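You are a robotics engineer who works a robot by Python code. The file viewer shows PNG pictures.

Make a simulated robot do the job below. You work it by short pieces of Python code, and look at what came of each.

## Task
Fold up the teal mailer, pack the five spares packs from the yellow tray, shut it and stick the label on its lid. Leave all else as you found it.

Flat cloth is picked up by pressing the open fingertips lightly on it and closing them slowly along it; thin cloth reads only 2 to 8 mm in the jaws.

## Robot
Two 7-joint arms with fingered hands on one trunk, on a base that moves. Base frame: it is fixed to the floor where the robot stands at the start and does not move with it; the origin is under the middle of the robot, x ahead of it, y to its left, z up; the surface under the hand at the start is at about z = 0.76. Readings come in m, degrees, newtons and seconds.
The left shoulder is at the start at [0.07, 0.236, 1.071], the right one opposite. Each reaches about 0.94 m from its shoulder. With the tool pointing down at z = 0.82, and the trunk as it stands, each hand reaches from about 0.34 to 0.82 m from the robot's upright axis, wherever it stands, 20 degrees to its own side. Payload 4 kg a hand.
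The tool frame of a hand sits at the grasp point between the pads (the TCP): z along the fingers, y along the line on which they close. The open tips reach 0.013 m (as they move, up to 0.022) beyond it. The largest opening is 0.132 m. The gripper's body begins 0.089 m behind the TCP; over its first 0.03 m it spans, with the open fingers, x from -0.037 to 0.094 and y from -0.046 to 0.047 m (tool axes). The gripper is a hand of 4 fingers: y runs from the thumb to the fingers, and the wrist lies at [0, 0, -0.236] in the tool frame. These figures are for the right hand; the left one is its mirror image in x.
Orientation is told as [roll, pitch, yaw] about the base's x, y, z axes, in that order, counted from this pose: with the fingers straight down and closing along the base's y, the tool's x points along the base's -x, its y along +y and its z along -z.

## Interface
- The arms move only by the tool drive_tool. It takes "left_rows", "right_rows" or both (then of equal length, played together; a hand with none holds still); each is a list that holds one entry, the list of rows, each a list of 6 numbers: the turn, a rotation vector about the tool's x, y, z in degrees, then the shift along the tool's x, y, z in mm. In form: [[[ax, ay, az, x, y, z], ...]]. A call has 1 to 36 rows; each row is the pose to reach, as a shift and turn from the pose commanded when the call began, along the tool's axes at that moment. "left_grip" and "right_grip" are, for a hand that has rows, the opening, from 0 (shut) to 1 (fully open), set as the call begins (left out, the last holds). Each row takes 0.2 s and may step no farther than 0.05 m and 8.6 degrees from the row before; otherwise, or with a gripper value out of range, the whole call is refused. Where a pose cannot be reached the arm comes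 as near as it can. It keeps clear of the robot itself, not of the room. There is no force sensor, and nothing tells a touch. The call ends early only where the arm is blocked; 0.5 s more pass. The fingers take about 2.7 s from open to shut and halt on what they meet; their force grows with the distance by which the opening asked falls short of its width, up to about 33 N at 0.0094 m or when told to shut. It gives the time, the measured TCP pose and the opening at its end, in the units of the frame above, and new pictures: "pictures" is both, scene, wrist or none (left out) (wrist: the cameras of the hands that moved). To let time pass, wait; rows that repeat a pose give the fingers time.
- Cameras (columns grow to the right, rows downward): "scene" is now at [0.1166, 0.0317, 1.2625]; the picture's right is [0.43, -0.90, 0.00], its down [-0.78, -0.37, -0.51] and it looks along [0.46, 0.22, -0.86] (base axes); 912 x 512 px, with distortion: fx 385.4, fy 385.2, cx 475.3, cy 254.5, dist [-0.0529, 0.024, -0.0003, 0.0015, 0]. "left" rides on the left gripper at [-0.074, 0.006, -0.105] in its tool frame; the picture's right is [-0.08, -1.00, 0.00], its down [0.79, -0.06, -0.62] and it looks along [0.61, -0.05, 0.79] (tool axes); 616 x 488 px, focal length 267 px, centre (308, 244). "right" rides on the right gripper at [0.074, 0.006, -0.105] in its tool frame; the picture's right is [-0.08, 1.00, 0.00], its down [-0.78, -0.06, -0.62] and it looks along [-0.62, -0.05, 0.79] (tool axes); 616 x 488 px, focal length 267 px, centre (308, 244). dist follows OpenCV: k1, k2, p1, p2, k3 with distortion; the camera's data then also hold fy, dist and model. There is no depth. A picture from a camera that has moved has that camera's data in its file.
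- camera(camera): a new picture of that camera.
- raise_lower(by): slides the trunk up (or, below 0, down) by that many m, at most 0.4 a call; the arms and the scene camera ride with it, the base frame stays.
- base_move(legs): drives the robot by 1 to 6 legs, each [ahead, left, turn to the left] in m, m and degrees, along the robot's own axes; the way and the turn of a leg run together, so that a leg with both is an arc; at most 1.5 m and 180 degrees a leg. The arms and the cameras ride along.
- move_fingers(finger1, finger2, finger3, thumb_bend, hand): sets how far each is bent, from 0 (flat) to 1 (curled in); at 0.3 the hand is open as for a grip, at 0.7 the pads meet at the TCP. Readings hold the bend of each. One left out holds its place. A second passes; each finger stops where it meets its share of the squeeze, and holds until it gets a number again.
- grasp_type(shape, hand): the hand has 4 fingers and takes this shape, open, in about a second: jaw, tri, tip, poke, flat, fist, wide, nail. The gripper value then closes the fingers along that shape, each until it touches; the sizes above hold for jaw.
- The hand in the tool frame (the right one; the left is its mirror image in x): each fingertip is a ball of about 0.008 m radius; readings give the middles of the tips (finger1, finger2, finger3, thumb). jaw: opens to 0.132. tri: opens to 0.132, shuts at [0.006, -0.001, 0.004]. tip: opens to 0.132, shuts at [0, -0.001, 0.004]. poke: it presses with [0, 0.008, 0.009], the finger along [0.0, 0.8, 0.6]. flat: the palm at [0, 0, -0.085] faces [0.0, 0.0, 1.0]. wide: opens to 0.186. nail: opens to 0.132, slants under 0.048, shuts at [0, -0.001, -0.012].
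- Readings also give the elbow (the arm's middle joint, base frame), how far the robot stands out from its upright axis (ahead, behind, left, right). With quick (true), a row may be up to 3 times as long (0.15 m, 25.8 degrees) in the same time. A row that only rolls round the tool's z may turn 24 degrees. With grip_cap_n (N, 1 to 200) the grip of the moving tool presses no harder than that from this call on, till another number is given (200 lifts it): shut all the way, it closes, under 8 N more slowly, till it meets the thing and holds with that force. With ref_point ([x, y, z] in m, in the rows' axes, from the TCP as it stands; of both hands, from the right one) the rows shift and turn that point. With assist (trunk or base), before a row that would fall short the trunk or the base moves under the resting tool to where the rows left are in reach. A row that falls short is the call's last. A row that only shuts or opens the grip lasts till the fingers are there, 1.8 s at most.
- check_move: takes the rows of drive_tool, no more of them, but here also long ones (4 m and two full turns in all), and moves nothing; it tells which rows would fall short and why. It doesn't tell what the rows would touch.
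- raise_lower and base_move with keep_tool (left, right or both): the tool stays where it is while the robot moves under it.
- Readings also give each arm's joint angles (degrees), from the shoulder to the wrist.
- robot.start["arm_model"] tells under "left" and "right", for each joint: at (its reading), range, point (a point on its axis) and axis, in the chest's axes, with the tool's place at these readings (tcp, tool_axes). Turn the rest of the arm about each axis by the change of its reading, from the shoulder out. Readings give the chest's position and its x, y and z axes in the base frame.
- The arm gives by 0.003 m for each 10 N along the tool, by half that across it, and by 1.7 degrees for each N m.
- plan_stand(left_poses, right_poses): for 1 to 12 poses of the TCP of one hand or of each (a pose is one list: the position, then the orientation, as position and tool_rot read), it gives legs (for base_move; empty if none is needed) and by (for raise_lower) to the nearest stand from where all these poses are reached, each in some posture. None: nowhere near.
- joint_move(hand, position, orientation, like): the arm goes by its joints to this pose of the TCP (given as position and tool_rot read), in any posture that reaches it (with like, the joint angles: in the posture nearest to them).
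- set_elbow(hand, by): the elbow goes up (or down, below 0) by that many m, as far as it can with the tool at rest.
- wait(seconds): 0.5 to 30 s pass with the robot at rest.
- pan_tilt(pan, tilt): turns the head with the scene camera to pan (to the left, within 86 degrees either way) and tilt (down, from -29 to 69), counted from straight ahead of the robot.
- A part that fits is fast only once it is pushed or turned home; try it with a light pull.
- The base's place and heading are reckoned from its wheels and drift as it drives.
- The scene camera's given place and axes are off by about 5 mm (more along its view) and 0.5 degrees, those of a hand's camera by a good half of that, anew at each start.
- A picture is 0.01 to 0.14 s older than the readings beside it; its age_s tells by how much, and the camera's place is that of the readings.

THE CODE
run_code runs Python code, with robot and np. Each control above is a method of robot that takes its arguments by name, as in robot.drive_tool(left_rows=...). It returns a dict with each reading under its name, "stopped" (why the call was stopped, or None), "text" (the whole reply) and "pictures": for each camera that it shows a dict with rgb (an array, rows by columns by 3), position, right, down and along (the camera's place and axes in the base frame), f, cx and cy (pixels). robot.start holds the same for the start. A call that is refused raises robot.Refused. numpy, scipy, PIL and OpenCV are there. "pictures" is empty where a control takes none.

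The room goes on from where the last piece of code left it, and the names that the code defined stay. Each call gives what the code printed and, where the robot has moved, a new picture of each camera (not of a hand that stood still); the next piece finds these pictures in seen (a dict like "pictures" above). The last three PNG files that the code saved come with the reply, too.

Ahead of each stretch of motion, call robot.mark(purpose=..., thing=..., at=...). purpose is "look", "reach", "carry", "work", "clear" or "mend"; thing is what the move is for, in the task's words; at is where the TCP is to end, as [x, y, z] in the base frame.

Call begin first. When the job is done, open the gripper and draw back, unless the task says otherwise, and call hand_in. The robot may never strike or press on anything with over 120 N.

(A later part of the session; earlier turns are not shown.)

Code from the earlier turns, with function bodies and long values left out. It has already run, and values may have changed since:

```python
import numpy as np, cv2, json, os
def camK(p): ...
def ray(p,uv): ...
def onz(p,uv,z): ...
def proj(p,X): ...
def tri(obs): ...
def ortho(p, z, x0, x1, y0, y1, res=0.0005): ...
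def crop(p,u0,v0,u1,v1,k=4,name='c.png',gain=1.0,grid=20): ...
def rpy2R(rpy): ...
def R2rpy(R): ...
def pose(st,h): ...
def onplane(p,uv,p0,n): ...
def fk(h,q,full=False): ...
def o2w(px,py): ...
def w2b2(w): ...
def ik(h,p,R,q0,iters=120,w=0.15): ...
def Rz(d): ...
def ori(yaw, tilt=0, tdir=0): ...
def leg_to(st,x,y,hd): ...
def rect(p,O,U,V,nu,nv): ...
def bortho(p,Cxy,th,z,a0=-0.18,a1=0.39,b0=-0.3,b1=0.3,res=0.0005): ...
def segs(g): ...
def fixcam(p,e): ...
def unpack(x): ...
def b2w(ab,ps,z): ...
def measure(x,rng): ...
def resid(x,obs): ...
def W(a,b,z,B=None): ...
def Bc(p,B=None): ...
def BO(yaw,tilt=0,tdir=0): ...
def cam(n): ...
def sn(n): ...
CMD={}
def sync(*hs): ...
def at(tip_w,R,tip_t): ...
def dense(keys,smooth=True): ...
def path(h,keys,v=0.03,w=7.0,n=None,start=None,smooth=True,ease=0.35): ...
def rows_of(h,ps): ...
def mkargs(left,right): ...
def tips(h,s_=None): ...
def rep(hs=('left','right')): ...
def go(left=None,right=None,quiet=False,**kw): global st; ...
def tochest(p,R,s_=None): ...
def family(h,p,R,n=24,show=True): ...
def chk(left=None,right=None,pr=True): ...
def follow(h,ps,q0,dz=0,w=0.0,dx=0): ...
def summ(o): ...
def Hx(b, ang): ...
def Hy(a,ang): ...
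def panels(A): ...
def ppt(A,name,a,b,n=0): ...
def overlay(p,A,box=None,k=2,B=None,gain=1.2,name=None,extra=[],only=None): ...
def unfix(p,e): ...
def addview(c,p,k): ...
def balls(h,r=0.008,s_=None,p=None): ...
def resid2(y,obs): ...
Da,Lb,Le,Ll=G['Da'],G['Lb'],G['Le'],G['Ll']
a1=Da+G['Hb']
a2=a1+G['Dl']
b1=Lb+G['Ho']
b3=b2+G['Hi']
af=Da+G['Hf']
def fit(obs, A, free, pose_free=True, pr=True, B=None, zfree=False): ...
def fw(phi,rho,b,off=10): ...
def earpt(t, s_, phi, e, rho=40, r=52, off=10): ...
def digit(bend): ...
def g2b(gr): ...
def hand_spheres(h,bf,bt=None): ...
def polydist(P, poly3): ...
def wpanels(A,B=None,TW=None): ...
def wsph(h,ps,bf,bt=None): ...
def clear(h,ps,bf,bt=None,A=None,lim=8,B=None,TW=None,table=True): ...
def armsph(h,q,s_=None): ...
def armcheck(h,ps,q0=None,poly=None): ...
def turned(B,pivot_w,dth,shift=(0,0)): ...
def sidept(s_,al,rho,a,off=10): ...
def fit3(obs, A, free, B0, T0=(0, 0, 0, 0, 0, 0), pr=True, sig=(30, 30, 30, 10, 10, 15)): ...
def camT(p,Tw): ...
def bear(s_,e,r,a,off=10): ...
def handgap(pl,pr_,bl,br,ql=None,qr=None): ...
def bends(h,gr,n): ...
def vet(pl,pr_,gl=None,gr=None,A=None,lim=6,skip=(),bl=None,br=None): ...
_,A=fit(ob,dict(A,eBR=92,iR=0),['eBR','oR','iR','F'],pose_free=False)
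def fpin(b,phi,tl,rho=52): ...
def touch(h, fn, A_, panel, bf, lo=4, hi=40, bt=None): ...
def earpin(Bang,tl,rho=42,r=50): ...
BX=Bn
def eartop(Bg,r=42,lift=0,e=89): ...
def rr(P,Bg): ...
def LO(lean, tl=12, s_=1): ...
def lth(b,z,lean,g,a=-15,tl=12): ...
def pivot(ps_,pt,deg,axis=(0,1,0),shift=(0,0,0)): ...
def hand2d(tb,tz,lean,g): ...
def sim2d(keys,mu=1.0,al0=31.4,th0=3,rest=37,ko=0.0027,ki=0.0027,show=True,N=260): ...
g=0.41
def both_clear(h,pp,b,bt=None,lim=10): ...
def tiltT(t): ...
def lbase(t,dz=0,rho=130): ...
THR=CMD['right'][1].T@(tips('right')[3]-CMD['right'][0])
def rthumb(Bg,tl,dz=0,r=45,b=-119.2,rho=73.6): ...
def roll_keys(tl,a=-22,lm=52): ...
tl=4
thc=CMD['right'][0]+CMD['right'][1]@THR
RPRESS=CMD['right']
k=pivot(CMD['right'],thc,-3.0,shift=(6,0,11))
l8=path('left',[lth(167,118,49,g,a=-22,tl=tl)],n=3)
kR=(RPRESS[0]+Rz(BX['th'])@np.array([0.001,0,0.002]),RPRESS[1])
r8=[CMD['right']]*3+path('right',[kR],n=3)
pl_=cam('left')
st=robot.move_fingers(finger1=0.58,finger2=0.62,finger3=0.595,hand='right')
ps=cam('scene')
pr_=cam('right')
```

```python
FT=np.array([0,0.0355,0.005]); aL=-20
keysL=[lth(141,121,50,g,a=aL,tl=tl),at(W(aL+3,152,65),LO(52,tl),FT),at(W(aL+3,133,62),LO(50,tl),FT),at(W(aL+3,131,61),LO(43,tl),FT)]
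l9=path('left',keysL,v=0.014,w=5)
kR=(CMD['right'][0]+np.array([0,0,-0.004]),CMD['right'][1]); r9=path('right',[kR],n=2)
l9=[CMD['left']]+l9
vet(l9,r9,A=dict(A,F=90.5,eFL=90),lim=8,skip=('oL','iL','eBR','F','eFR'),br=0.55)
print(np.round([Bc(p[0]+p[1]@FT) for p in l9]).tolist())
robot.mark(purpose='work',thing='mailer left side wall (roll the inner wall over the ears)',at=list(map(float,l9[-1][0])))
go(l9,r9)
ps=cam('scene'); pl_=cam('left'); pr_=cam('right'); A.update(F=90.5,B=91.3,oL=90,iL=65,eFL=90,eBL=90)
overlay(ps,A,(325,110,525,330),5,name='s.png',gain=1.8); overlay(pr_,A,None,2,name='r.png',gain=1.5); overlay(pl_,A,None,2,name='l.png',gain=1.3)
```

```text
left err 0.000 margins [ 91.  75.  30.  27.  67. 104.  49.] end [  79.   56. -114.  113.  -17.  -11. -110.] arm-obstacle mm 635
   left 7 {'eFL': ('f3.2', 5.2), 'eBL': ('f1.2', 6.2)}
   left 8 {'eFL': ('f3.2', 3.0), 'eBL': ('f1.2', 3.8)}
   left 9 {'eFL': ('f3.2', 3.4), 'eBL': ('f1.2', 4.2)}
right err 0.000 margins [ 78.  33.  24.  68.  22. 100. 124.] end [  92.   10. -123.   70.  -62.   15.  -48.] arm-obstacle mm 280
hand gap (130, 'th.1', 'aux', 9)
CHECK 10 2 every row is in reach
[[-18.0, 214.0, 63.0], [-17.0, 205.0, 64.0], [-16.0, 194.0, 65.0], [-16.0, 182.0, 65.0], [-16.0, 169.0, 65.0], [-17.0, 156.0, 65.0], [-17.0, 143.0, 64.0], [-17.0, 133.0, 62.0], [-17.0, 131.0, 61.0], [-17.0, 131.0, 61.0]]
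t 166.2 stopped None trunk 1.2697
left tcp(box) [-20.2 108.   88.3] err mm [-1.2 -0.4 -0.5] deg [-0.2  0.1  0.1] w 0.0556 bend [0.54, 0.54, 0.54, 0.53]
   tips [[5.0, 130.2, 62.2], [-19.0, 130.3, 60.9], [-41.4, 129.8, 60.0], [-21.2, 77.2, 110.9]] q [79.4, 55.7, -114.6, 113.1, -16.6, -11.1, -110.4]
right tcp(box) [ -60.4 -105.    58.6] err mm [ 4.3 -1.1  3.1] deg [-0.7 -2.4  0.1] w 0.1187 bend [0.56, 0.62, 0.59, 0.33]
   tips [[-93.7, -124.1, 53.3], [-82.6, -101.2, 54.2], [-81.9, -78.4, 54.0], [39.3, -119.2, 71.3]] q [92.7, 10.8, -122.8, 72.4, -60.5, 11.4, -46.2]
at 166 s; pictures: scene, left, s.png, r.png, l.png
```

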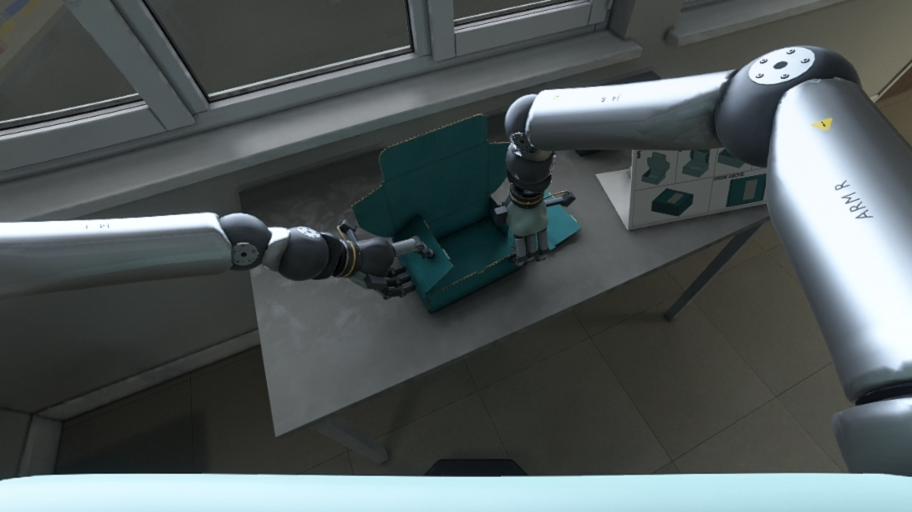

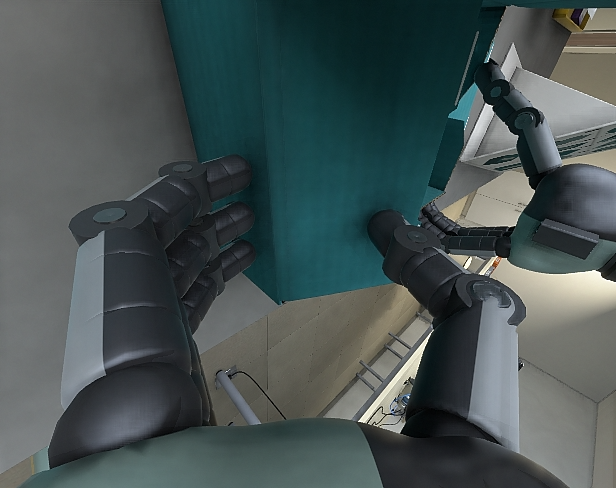

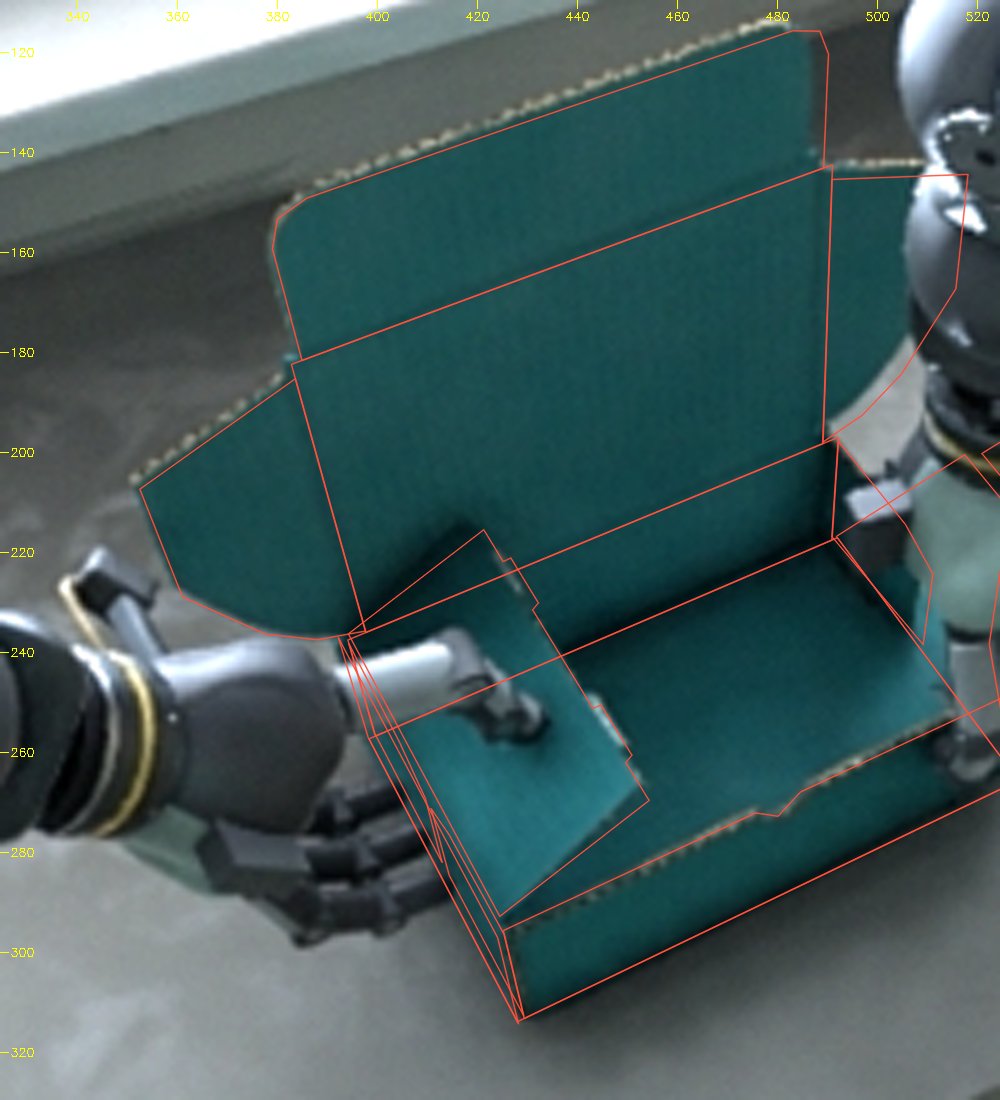

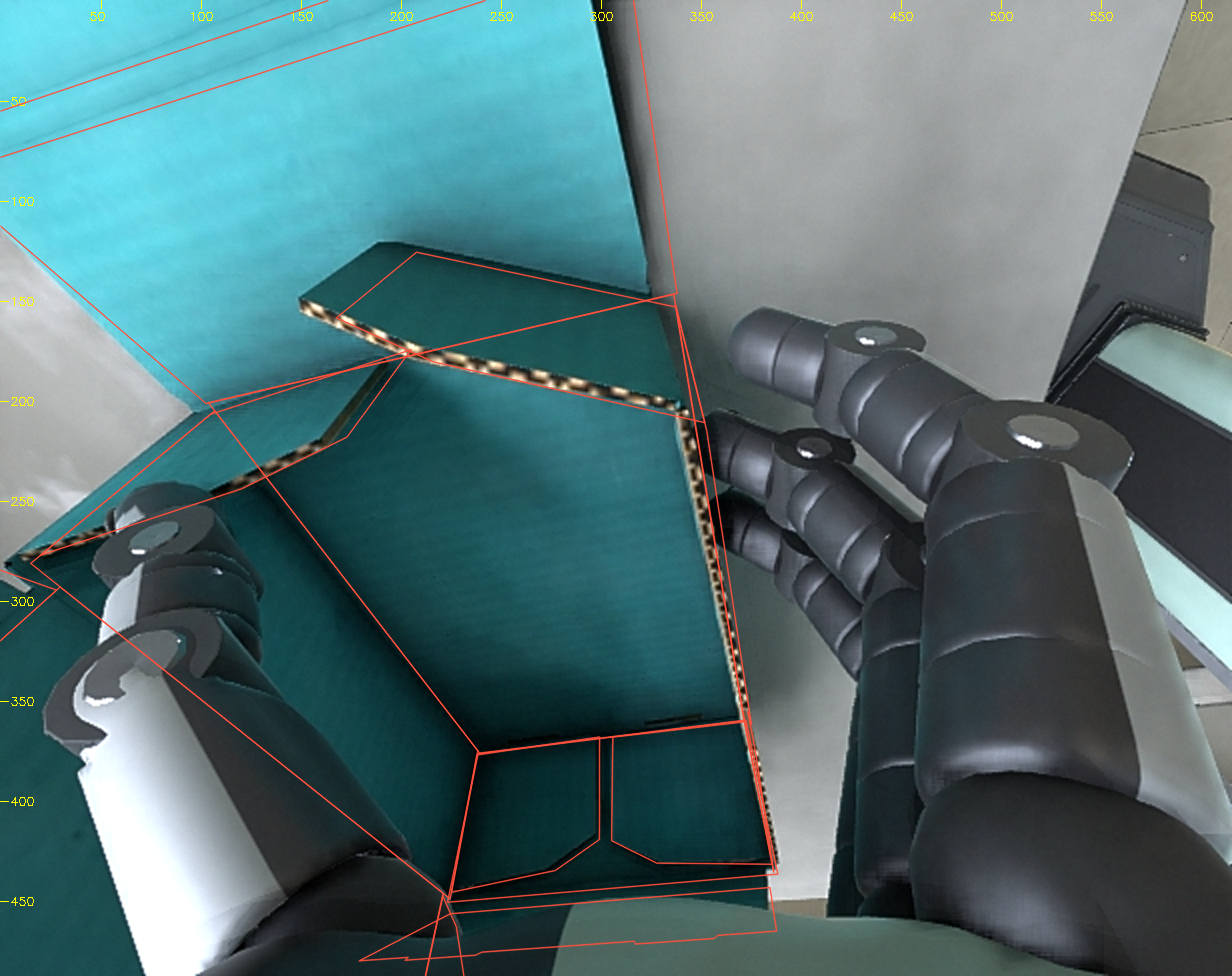

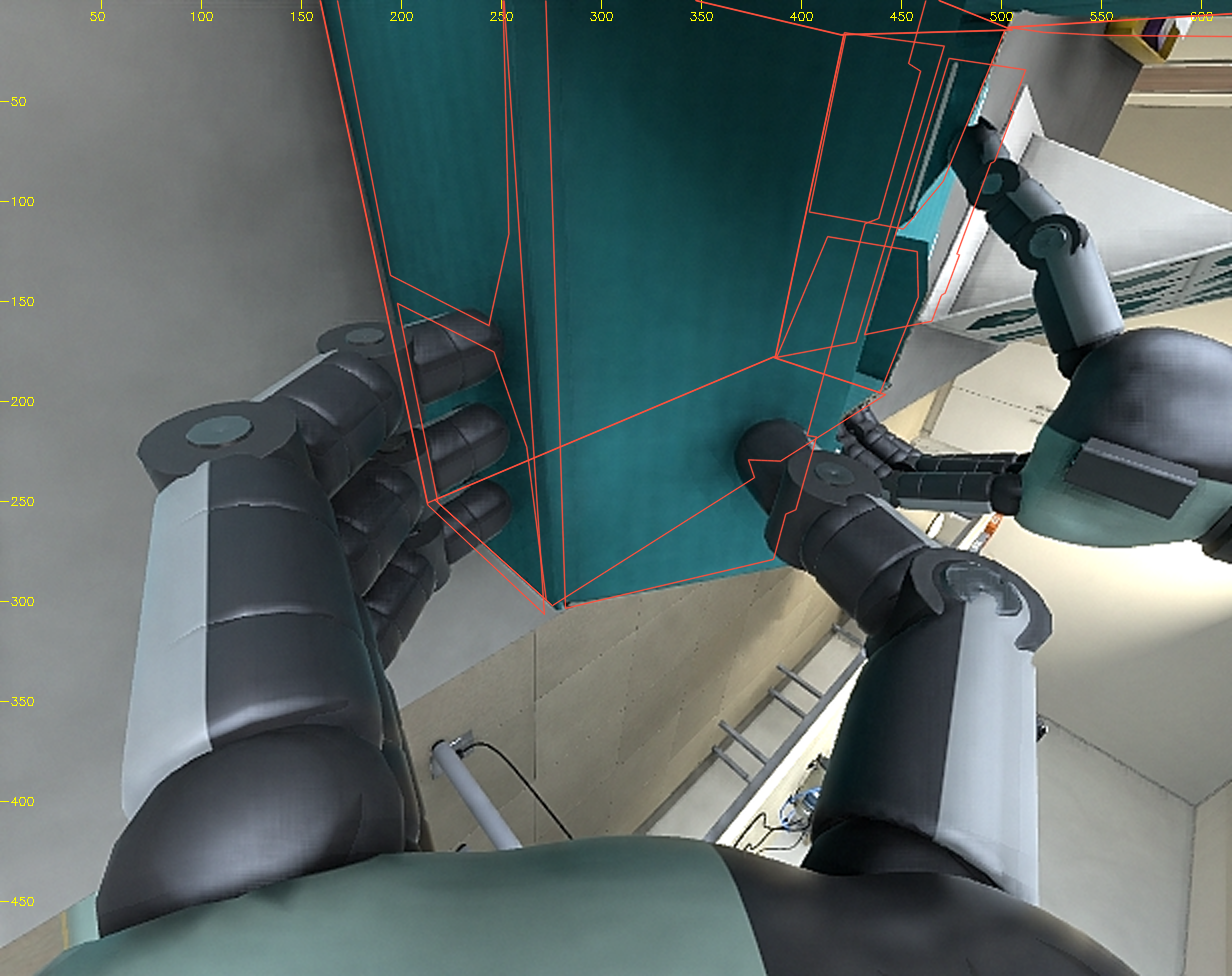

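```python
obs=[(pr_,'base',(Da,-Le),(96,206)),(pr_,'base',(-Da,-Le),(324,149)),(pr_,'base',(-24.7,113.8),(322,362)),(pr_,'base',(-57,113.8),(350,357.7)),
(pr_,'F',(-af,-Le),(341,205)),(pr_,'F',(-af,Le),(386,433)),(pr_,'B',(a1,-Le),(3,282)),(ps,'F',((-af,20),(-af,100)),(450,283)),(pl_,'oL',(-Da-1,b1),(277,304)),
(ps,'lid',(a2,105),(383,180.5)),(ps,'lid',(a2,-105),(487,141)),(ps,'iL',(-74,b3),(452.5,268.5)),(ps,'iL',(74,b3),(420,214)),(ps,'base',(-Da,Lb),(429,313))]
B2,A2=fit(obs,A,['F','B','oL','iL'],zfree=True)
BX.update(c=B2['c'],th=B2['th']); A.update({k:round(float(v),1) for k,v in A2.items()}); rep()
fb=np.mean([Bc(t) for t in tips('left')[:3]],0); print(fb)
```

```text
shift(box mm) [ 3.8 -2.2] dth 1.37 dz -0.2 {'F': 88.3, 'B': 91.2, 'oL': 89.2, 'iL': 63.2} res [ 2.   0.1  0.7 -1.8 -0.5 -0.7 -0.1 -0.4 -0.3  2.1  1.8  0.3 -0.8  0.6 -1.1 -1.6 -1.5  1.7  0.4  0.5  0.   1.7 -1.2 -0.5  0.   0.5 -0.5]
t 166.2 stopped None trunk 1.2697
left tcp(box) [-21.3 110.8  88.3] err mm [-1.2 -0.4 -0.5] deg [-0.2  0.1  0.1] w 0.0556 bend [0.54, 0.54, 0.54, 0.53]
   tips [[4.4, 132.3, 62.2], [-19.7, 133.0, 60.9], [-42.1, 133.0, 60.0], [-23.2, 80.0, 110.9]] q [79.4, 55.7, -114.6, 113.1, -16.6, -11.1, -110.4]
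right tcp(box) [ -66.7 -101.2   58.6] err mm [ 4.2 -1.2  3.1] deg [-0.8 -2.4  0.1] w 0.1187 bend [0.56, 0.62, 0.59, 0.33]
   tips [[-100.4, -119.5, 53.3], [-88.8, -96.9, 54.2], [-87.6, -74.2, 54.0], [32.7, -117.8, 71.3]] q [92.7, 10.8, -122.8, 72.4, -60.5, 11.4, -46.2]
[-19.1308 132.798   61.0557]
at 166 s; pictures: none, as the robot has not moved
```

```python
aL=-18
keysL=[at(W(aL,fbb,61),LO(le,tl),FT) for le,fbb in ((34,131.8),(24,131),(14,130.8),(5,130.8))]
l10=path('left',keysL,v=0.014,w=5)
vet(l10,None,A=dict(A,eFL=90,eBL=90),lim=8,skip=('oL','iL','eFL','eBL'),br=0.55)
go(l10,None); rep(['right'])
ps=cam('scene'); pl_=cam('left'); pr_=cam('right'); A.update(oL=90,iL=110)
overlay(ps,A,(345,170,545,330),5,name='s.png',gain=1.8); overlay(pr_,A,(150,300,450,488),4,name='r.png',gain=2); overlay(pl_,A,None,2,name='l.png',gain=1.3)
```

```text
left err 0.000 margins [ 79.  46.  33.  31.  22. 100.  65.] end [  91.   23. -114.   95.  -62.   -6.  -79.] arm-obstacle mm 489
   left 0 {'wL': ('cam', 7.2)}
   left 1 {'wL': ('cam', 6.6)}
   left 2 {'wL': ('cam', 7.2)}
   left 3 {'wL': ('cam', 7.5)}
   left 4 {'wL': ('cam', 7.7)}
   left 5 {'wL': ('cam', 7.8)}
   left 6 {'wL': ('cam', 7.9)}
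   left 7 {'wL': ('cam', 7.9)}
   left 8 {'lid': ('cam', 8.0), 'wL': ('cam', 7.9)}
hand gap (94, 'palm', 'aux', 8)
CHECK 9 0 every row is in reach
t 168.5 stopped None trunk 1.2706
left tcp(box) [-18.8  95.2  68.7] err mm [-0.2 -0.6 -0.4] deg [-0.1 -0.   0. ] w 0.0537 bend [0.54, 0.54, 0.54, 0.54]
   tips [[5.1, 129.8, 62.2], [-19.0, 129.7, 60.9], [-41.3, 128.9, 59.5], [-19.1, 59.3, 67.8]] q [90.8, 23.5, -114.6, 95.6, -61.6, -6.7, -78.8]
t 168.5 stopped None trunk 1.2706
right tcp(box) [ -66.9 -101.3   58.6] err mm [ 4.  -1.2  3.1] deg [-0.7 -2.5  0.1] w 0.1187 bend [0.56, 0.62, 0.6, 0.33]
   tips [[-100.6, -119.6, 53.2], [-89.0, -97.0, 54.2], [-87.8, -74.2, 54.0], [32.4, -117.9, 71.5]] q [92.7, 10.9, -122.8, 72.5, -60.5, 11.4, -46.1]
at 169 s; pictures: scene, left, s.png, r.png, l.png
```

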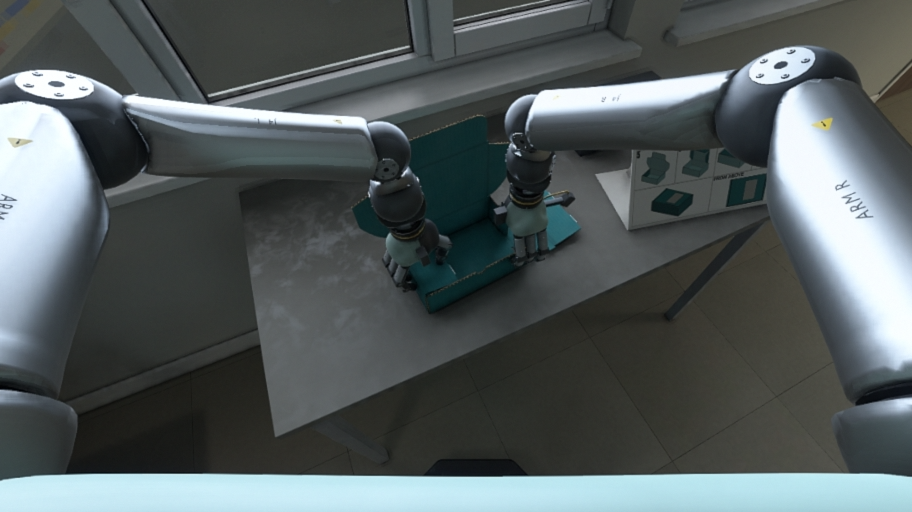

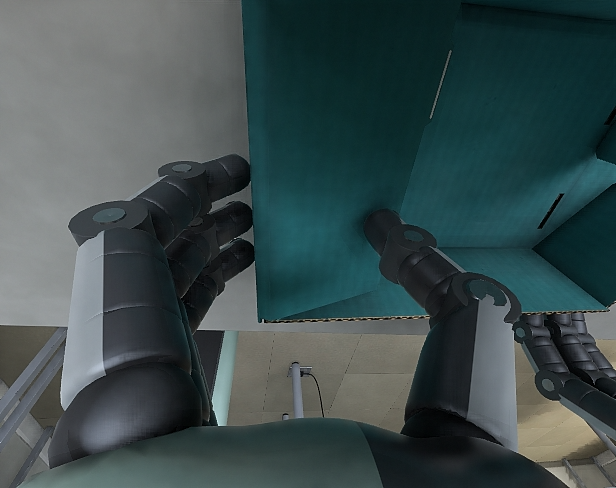

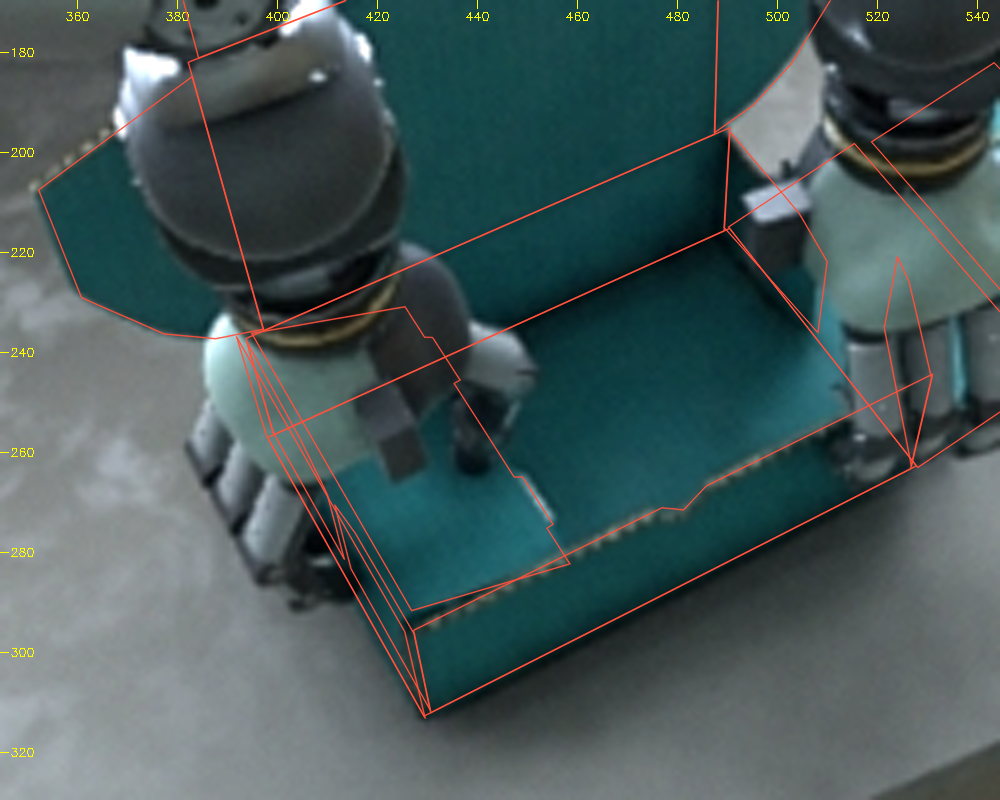

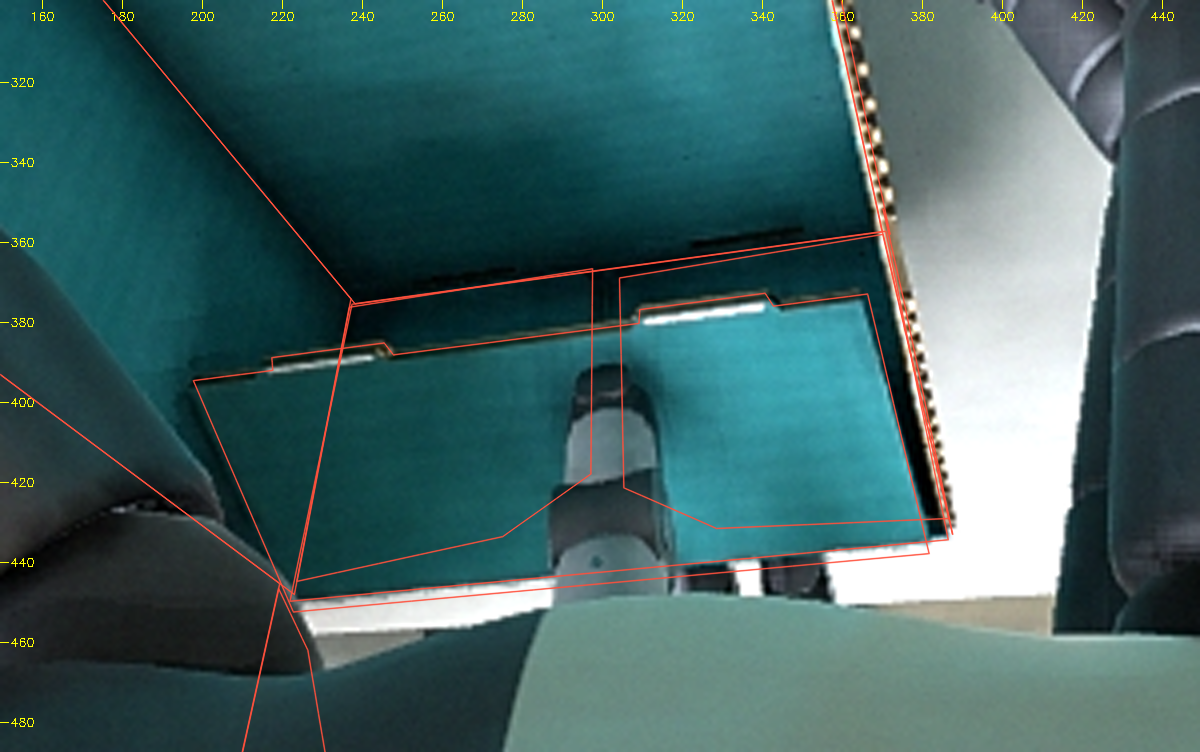

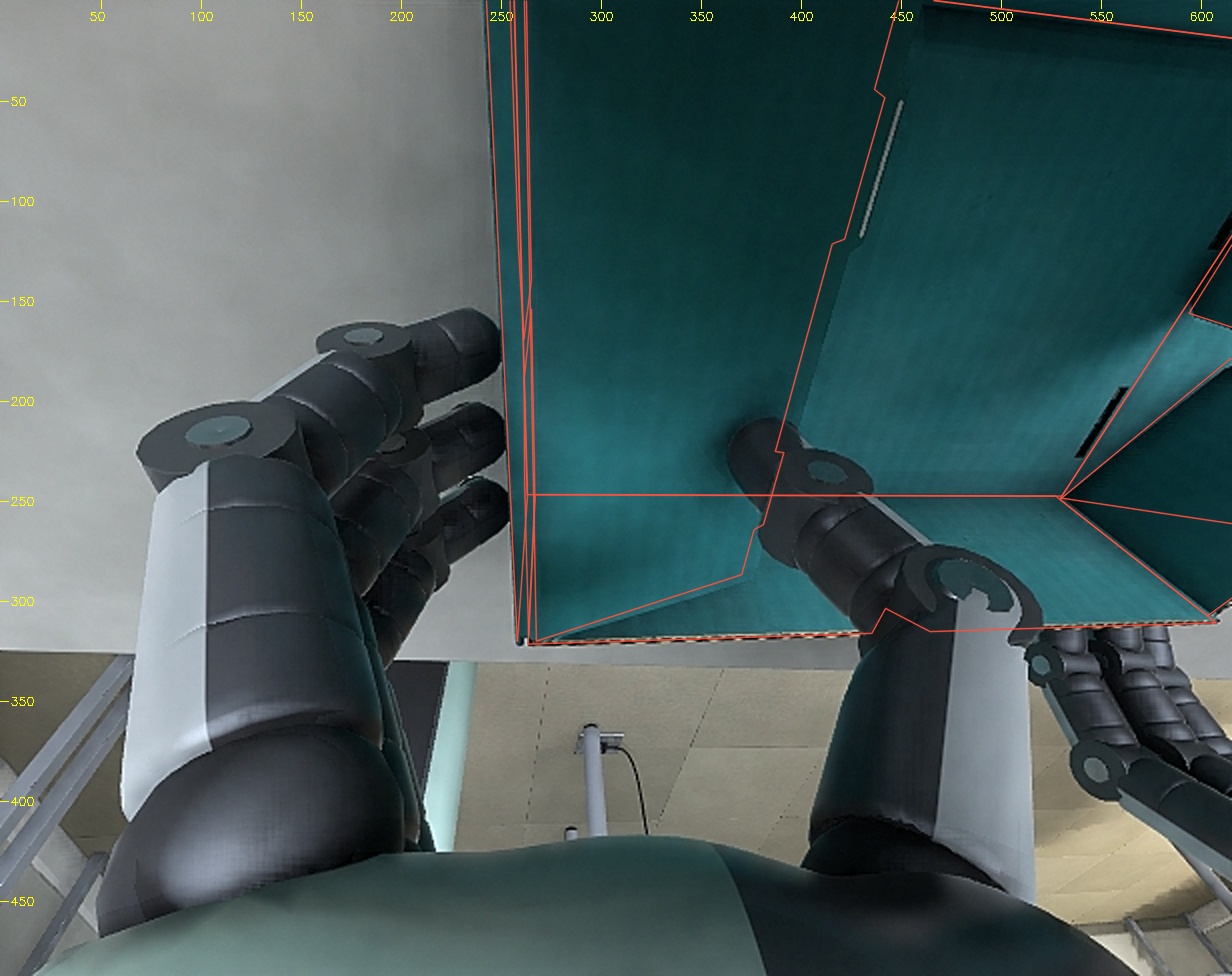

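```python
rows=[(101,57,3.5),(106.5,46,2),(112,39,0.7),(116.5,37.5,0),(117.2,37.5,0),(117.2,37.5,0),(117.2,37.5,0)]
l11=[(W(aL,b,z),LO(le,tl)) for b,z,le in rows]
vet(l11,None,gl=0.05,A=dict(A,eFL=90,eBL=90),lim=8,skip=('oL','iL','eFL','eBL'),br=0.55)
go(l11,None,left_grip=0.0,grip_cap_n=22); rep(['right'])
ps=cam('scene'); pl_=cam('left'); pr_=cam('right'); A.update(oL=90,iL=180)
overlay(ps,A,(345,170,545,330),5,name='s.png',gain=1.8); crop(pr_,200,330,410,470,6,'r.png',gain=2.5,grid=10); crop(pl_,0,0,616,488,2,'l.png',gain=1.6,grid=50)
```

```text
left err 0.000 margins [ 80.  44.  30.  50.  21. 109.  92.] end [  88.   21. -117.   91.  -63.   -6.  -80.] arm-obstacle mm 482
   left 0 {'lid': ('cam', 7.7), 'wL': ('cam', 7.2)}
   left 1 {'wL': ('cam', 7.2)}
   left 2 {'wL': ('cam', 7.1)}
   left 3 {'wL': ('cam', 7.1)}
   left 4 {'wL': ('cam', 7.1)}
   left 5 {'wL': ('cam', 7.1)}
   left 6 {'wL': ('cam', 7.1)}
hand gap (97, 'palm', 'aux', 0)
CHECK 7 0 every row is in reach
t 170.4 stopped None trunk 1.2706
left tcp(box) [-18.6 116.7  37.6] err mm [-0.6 -0.5  0.1] deg [-0.1 -0.1  0. ] w 0.0297 bend [0.66, 0.67, 0.67, 0.54]
   tips [[5.0, 130.2, 33.5], [-18.2, 128.1, 31.1], [-41.7, 128.8, 30.8], [-18.7, 81.0, 33.5]] q [88.3, 21.4, -117.0, 92.1, -63.1, -6.5, -79.5]
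t 170.4 stopped None trunk 1.2706
right tcp(box) [ -66.8 -101.3   58.6] err mm [ 4.1 -1.3  3.1] deg [-0.7 -2.5  0.1] w 0.1187 bend [0.56, 0.62, 0.6, 0.32]
   tips [[-100.5, -119.6, 53.2], [-88.9, -97.0, 54.2], [-87.7, -74.2, 54.0], [32.5, -117.9, 71.5]] q [92.7, 10.9, -122.7, 72.7, -60.5, 11.3, -46.1]
at 170 s; pictures: scene, left, s.png, r.png, l.png
```

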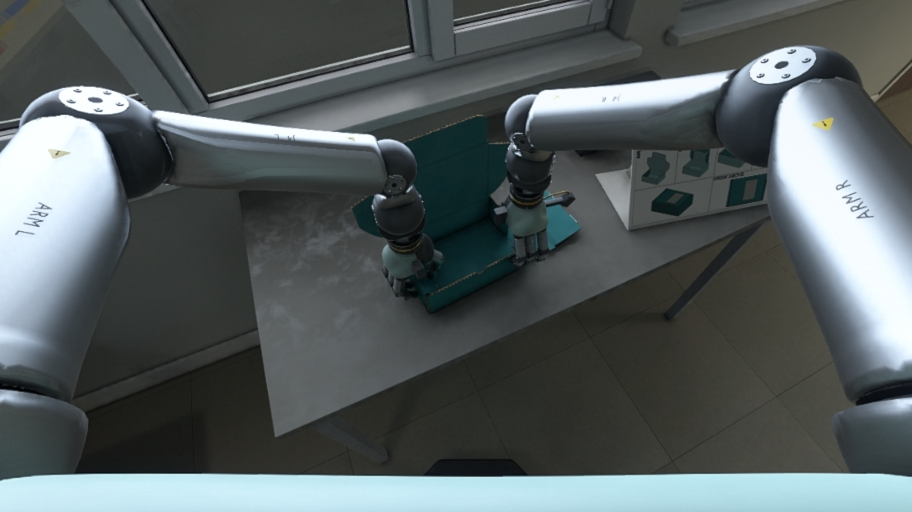

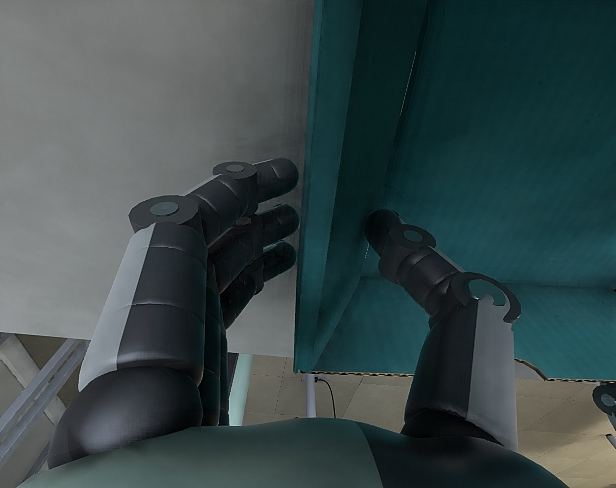

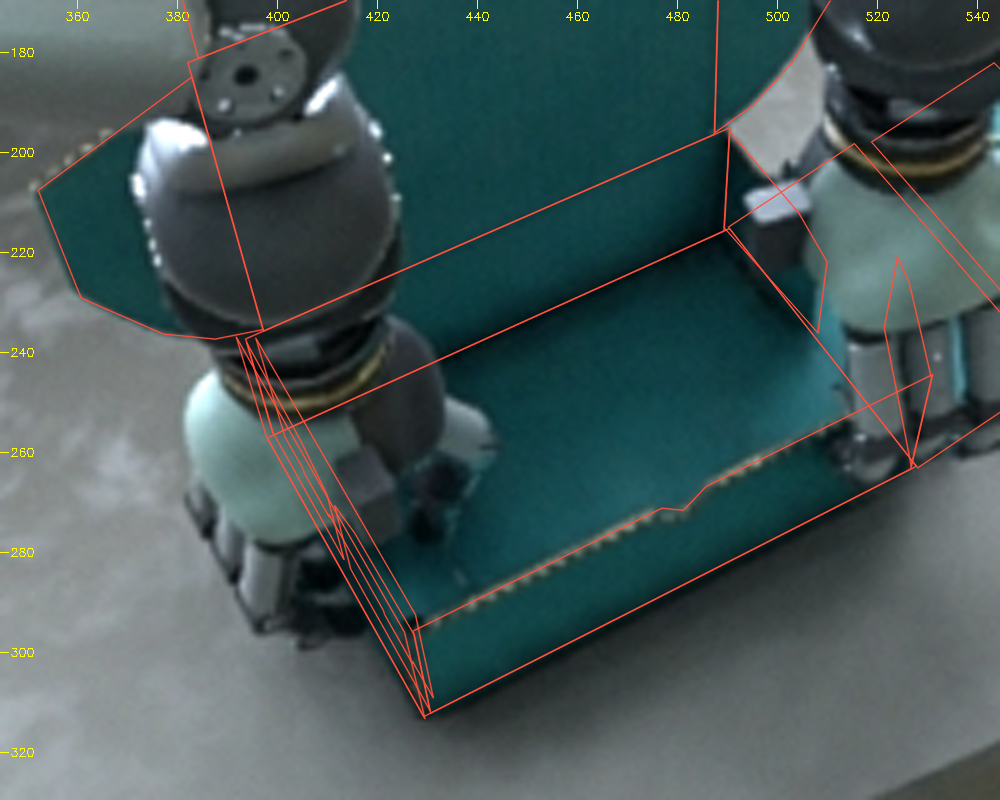

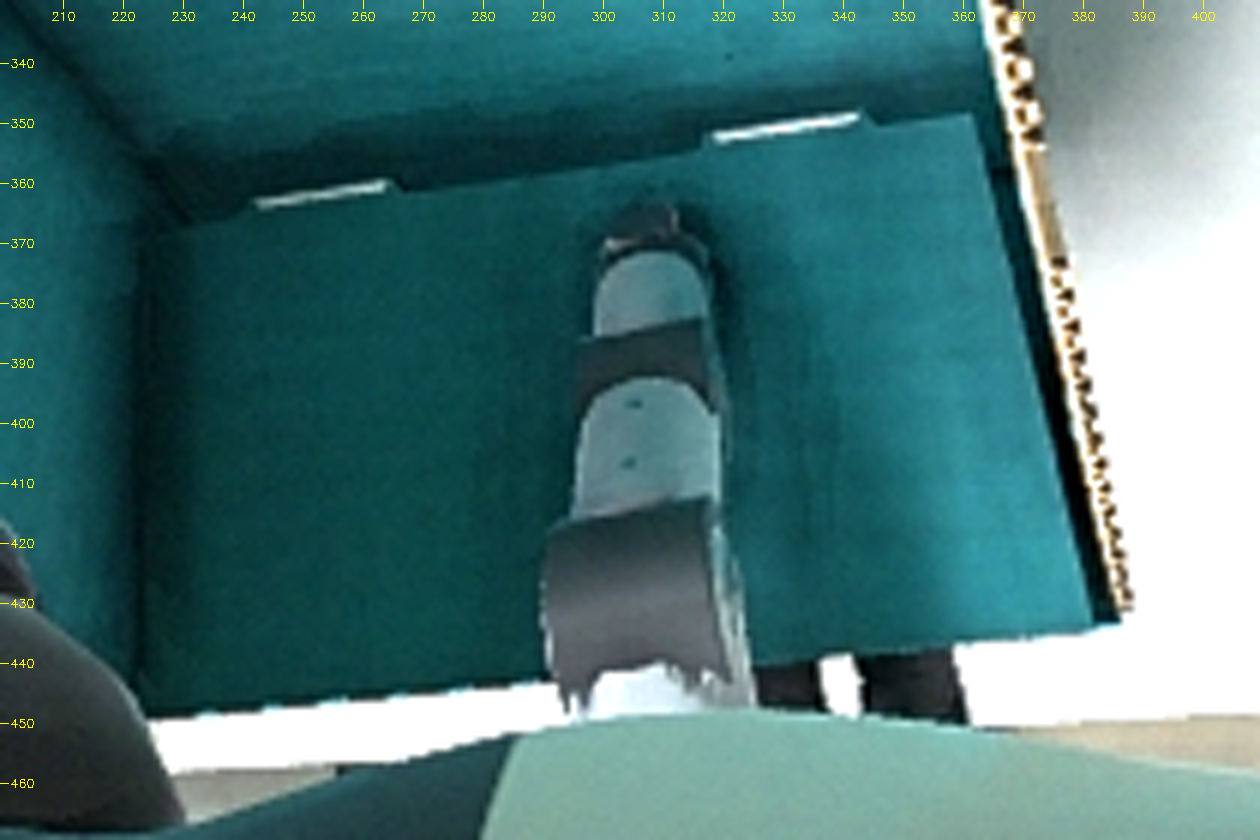

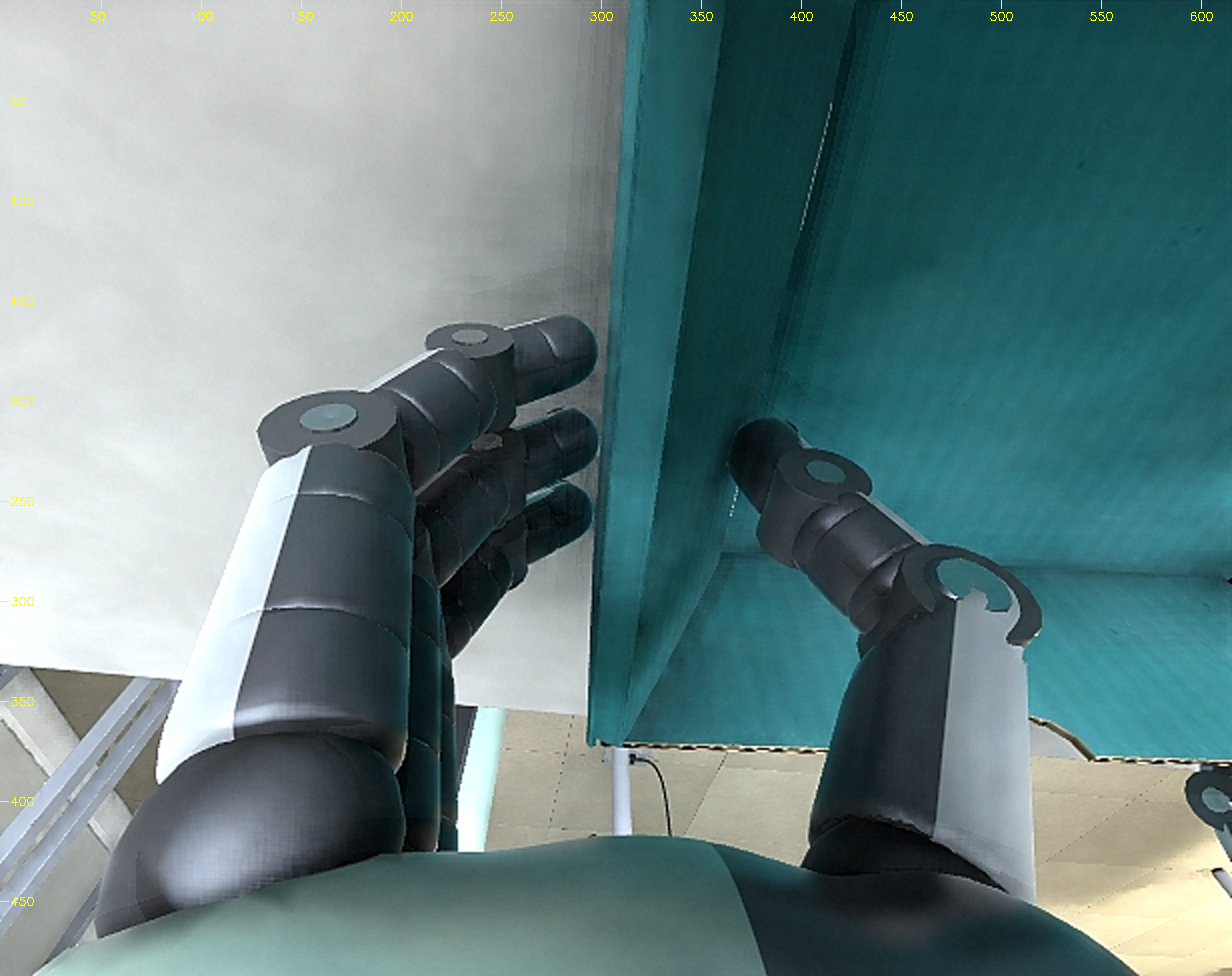

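```python
st=robot.move_fingers(thumb_bend=0.72,hand='left'); rep()
pl_=cam('left'); pr_=cam('right')
crop(pr_,200,330,410,470,6,'r.png',gain=2.5,grid=10); crop(pl_,0,0,616,488,2,'l.png',gain=1.6,grid=50)
```

```text
t 171.3 stopped None trunk 1.2691
left tcp(box) [-19.3 119.2  35. ] err mm [-1.3  2.  -2.5] deg [0.1 0.1 0.1] w 0.0283 bend [0.69, 0.7, 0.7, 0.61]
   tips [[3.7, 128.3, 32.3], [-18.6, 127.6, 29.3], [-41.9, 128.6, 28.5], [-19.3, 91.8, 29.9]] q [88.3, 21.4, -117.1, 92.0, -63.2, -6.5, -79.6]
right tcp(box) [ -66.8 -101.2   58.6] err mm [ 4.1 -1.2  3.1] deg [-0.8 -2.4  0.1] w 0.1187 bend [0.56, 0.62, 0.6, 0.32]
   tips [[-100.5, -119.5, 53.3], [-88.9, -96.9, 54.2], [-87.7, -74.1, 54.0], [32.6, -117.8, 71.3]] q [92.7, 10.9, -122.8, 72.6, -60.5, 11.3, -46.1]
at 171 s; pictures: scene, r.png, l.png
```

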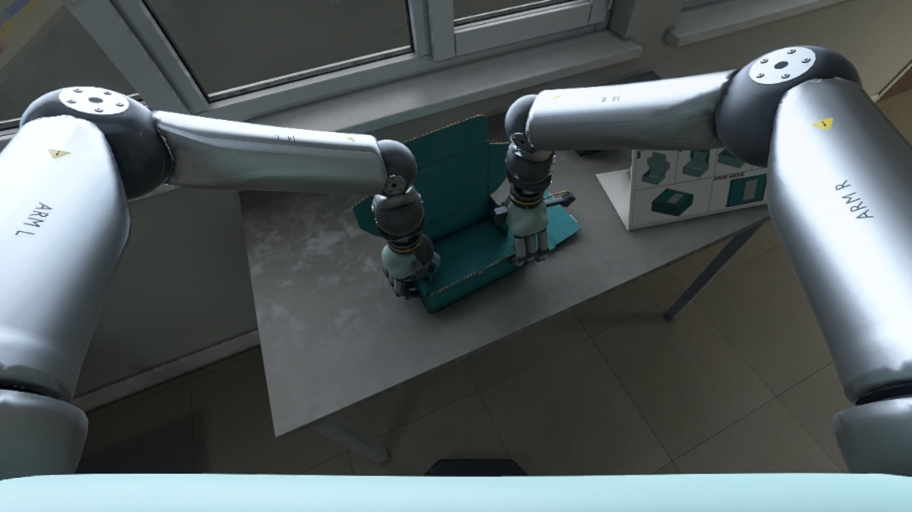

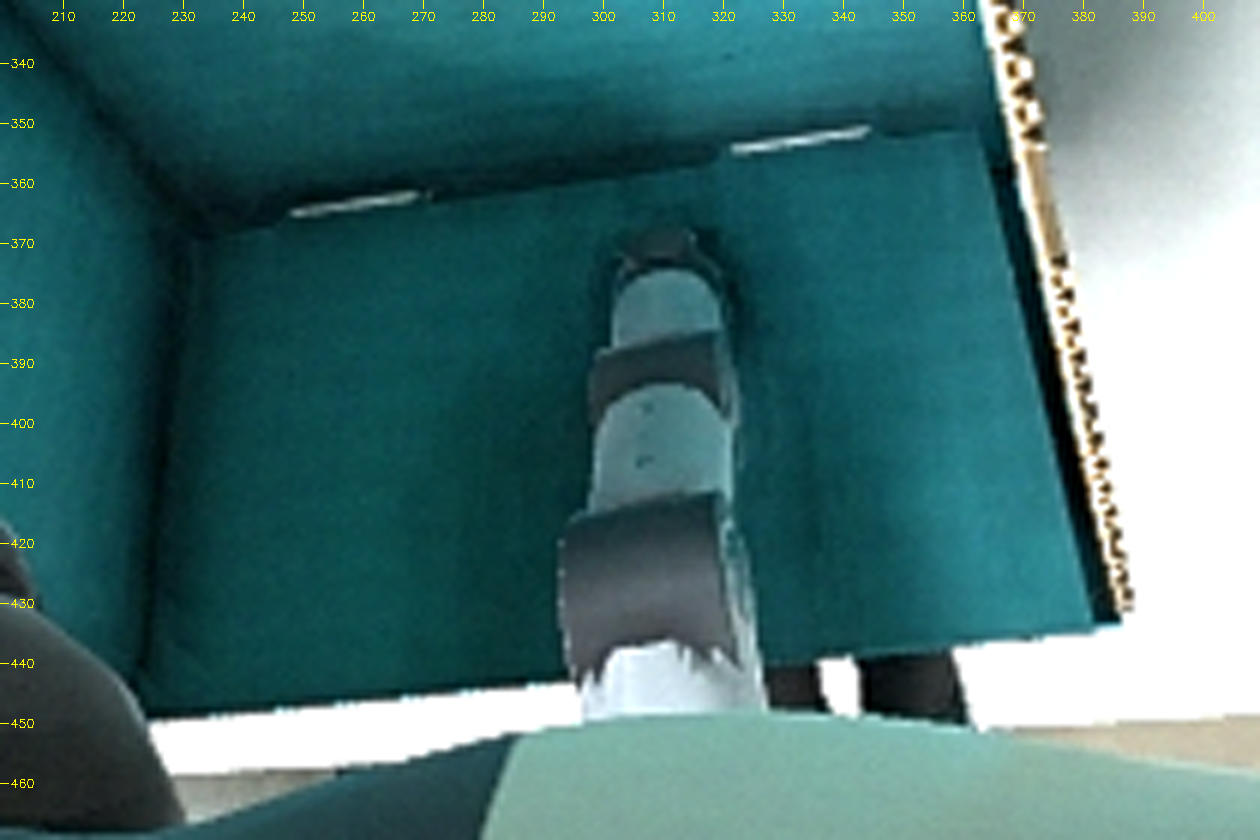

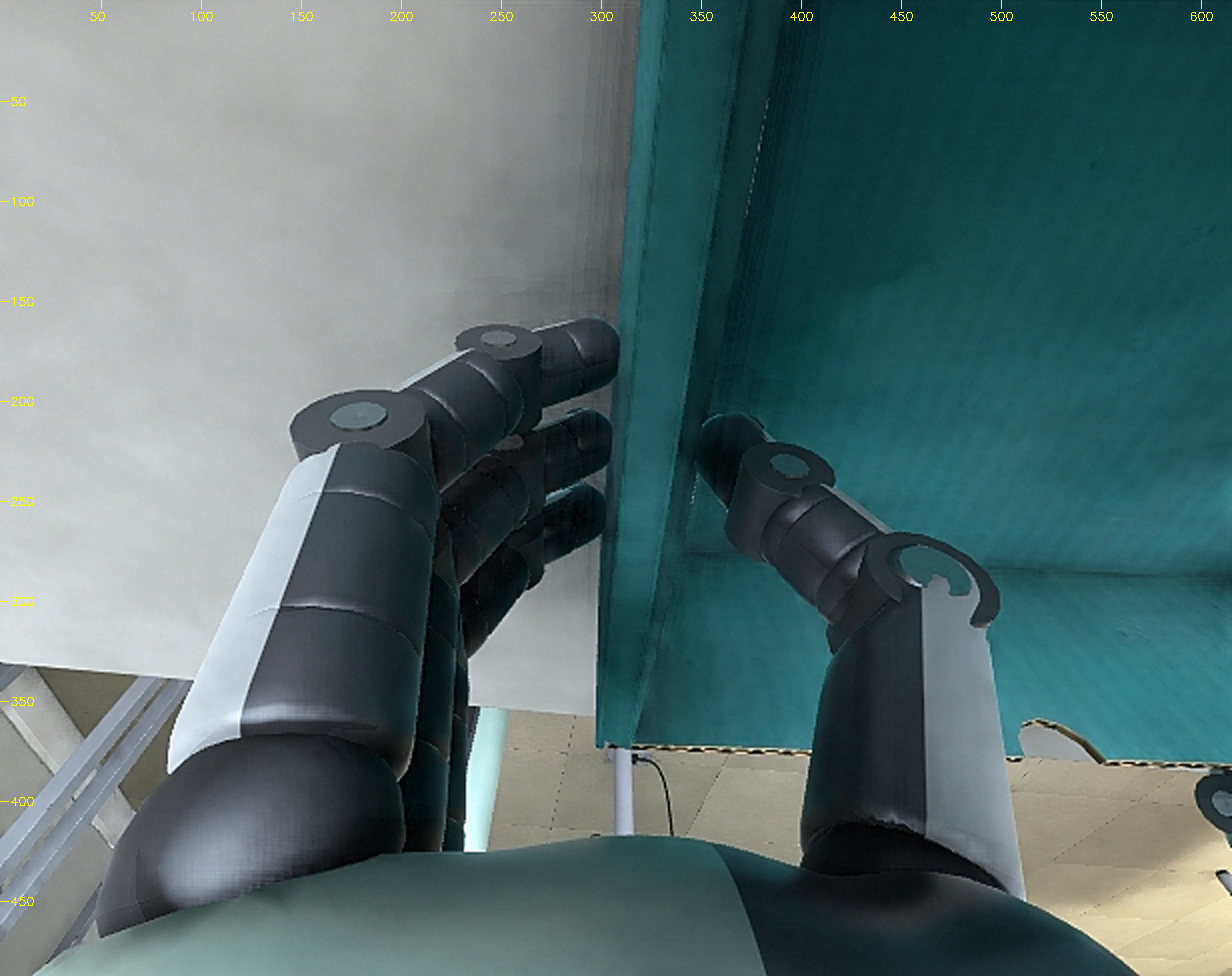

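```python
pf=CMD['left'][0]+CMD['left'][1]@np.array([0,0.009,0.005])
k=pivot(CMD['left'],pf,-7,axis=(1,0,0),shift=(0,1,0)); print(np.round(Bc(k[0]+k[1]@[0,-0.027,0.005])-Bc(CMD['left'][0]+CMD['left'][1]@[0,-0.027,0.005]),1))
l12=path('left',[k],n=3)
go(l12+[k],None,grip_cap_n=200); print(st['left_fingertips'])
pl_=cam('left'); pr_=cam('right')
crop(pr_,200,330,410,470,6,'r.png',gain=2.5,grid=10); crop(pl_,200,0,516,400,3,'l.png',gain=1.8,grid=50)
```

```text
[-0.   1.3  4.4]
t 172.5 stopped None trunk 1.2691
left tcp(box) [-18.9 120.9  35.4] err mm [-0.9  2.  -3.2] deg [ 0.1 -0.1 -0. ] w 0.0283 bend [0.7, 0.7, 0.7, 0.61]
   tips [[4.1, 129.6, 31.7], [-18.2, 128.5, 28.8], [-41.6, 128.4, 27.0], [-19.0, 93.1, 33.7]] q [87.6, 27.9, -116.5, 97.8, -56.6, -10.9, -81.8]
[[-0.0227, 0.0091, 0.0043], [-0.0003, 0.0084, 0.0057], [0.0232, 0.0084, 0.0058], [0.0004, -0.0274, 0.005]]
at 173 s; pictures: scene, left, r.png, l.png
```

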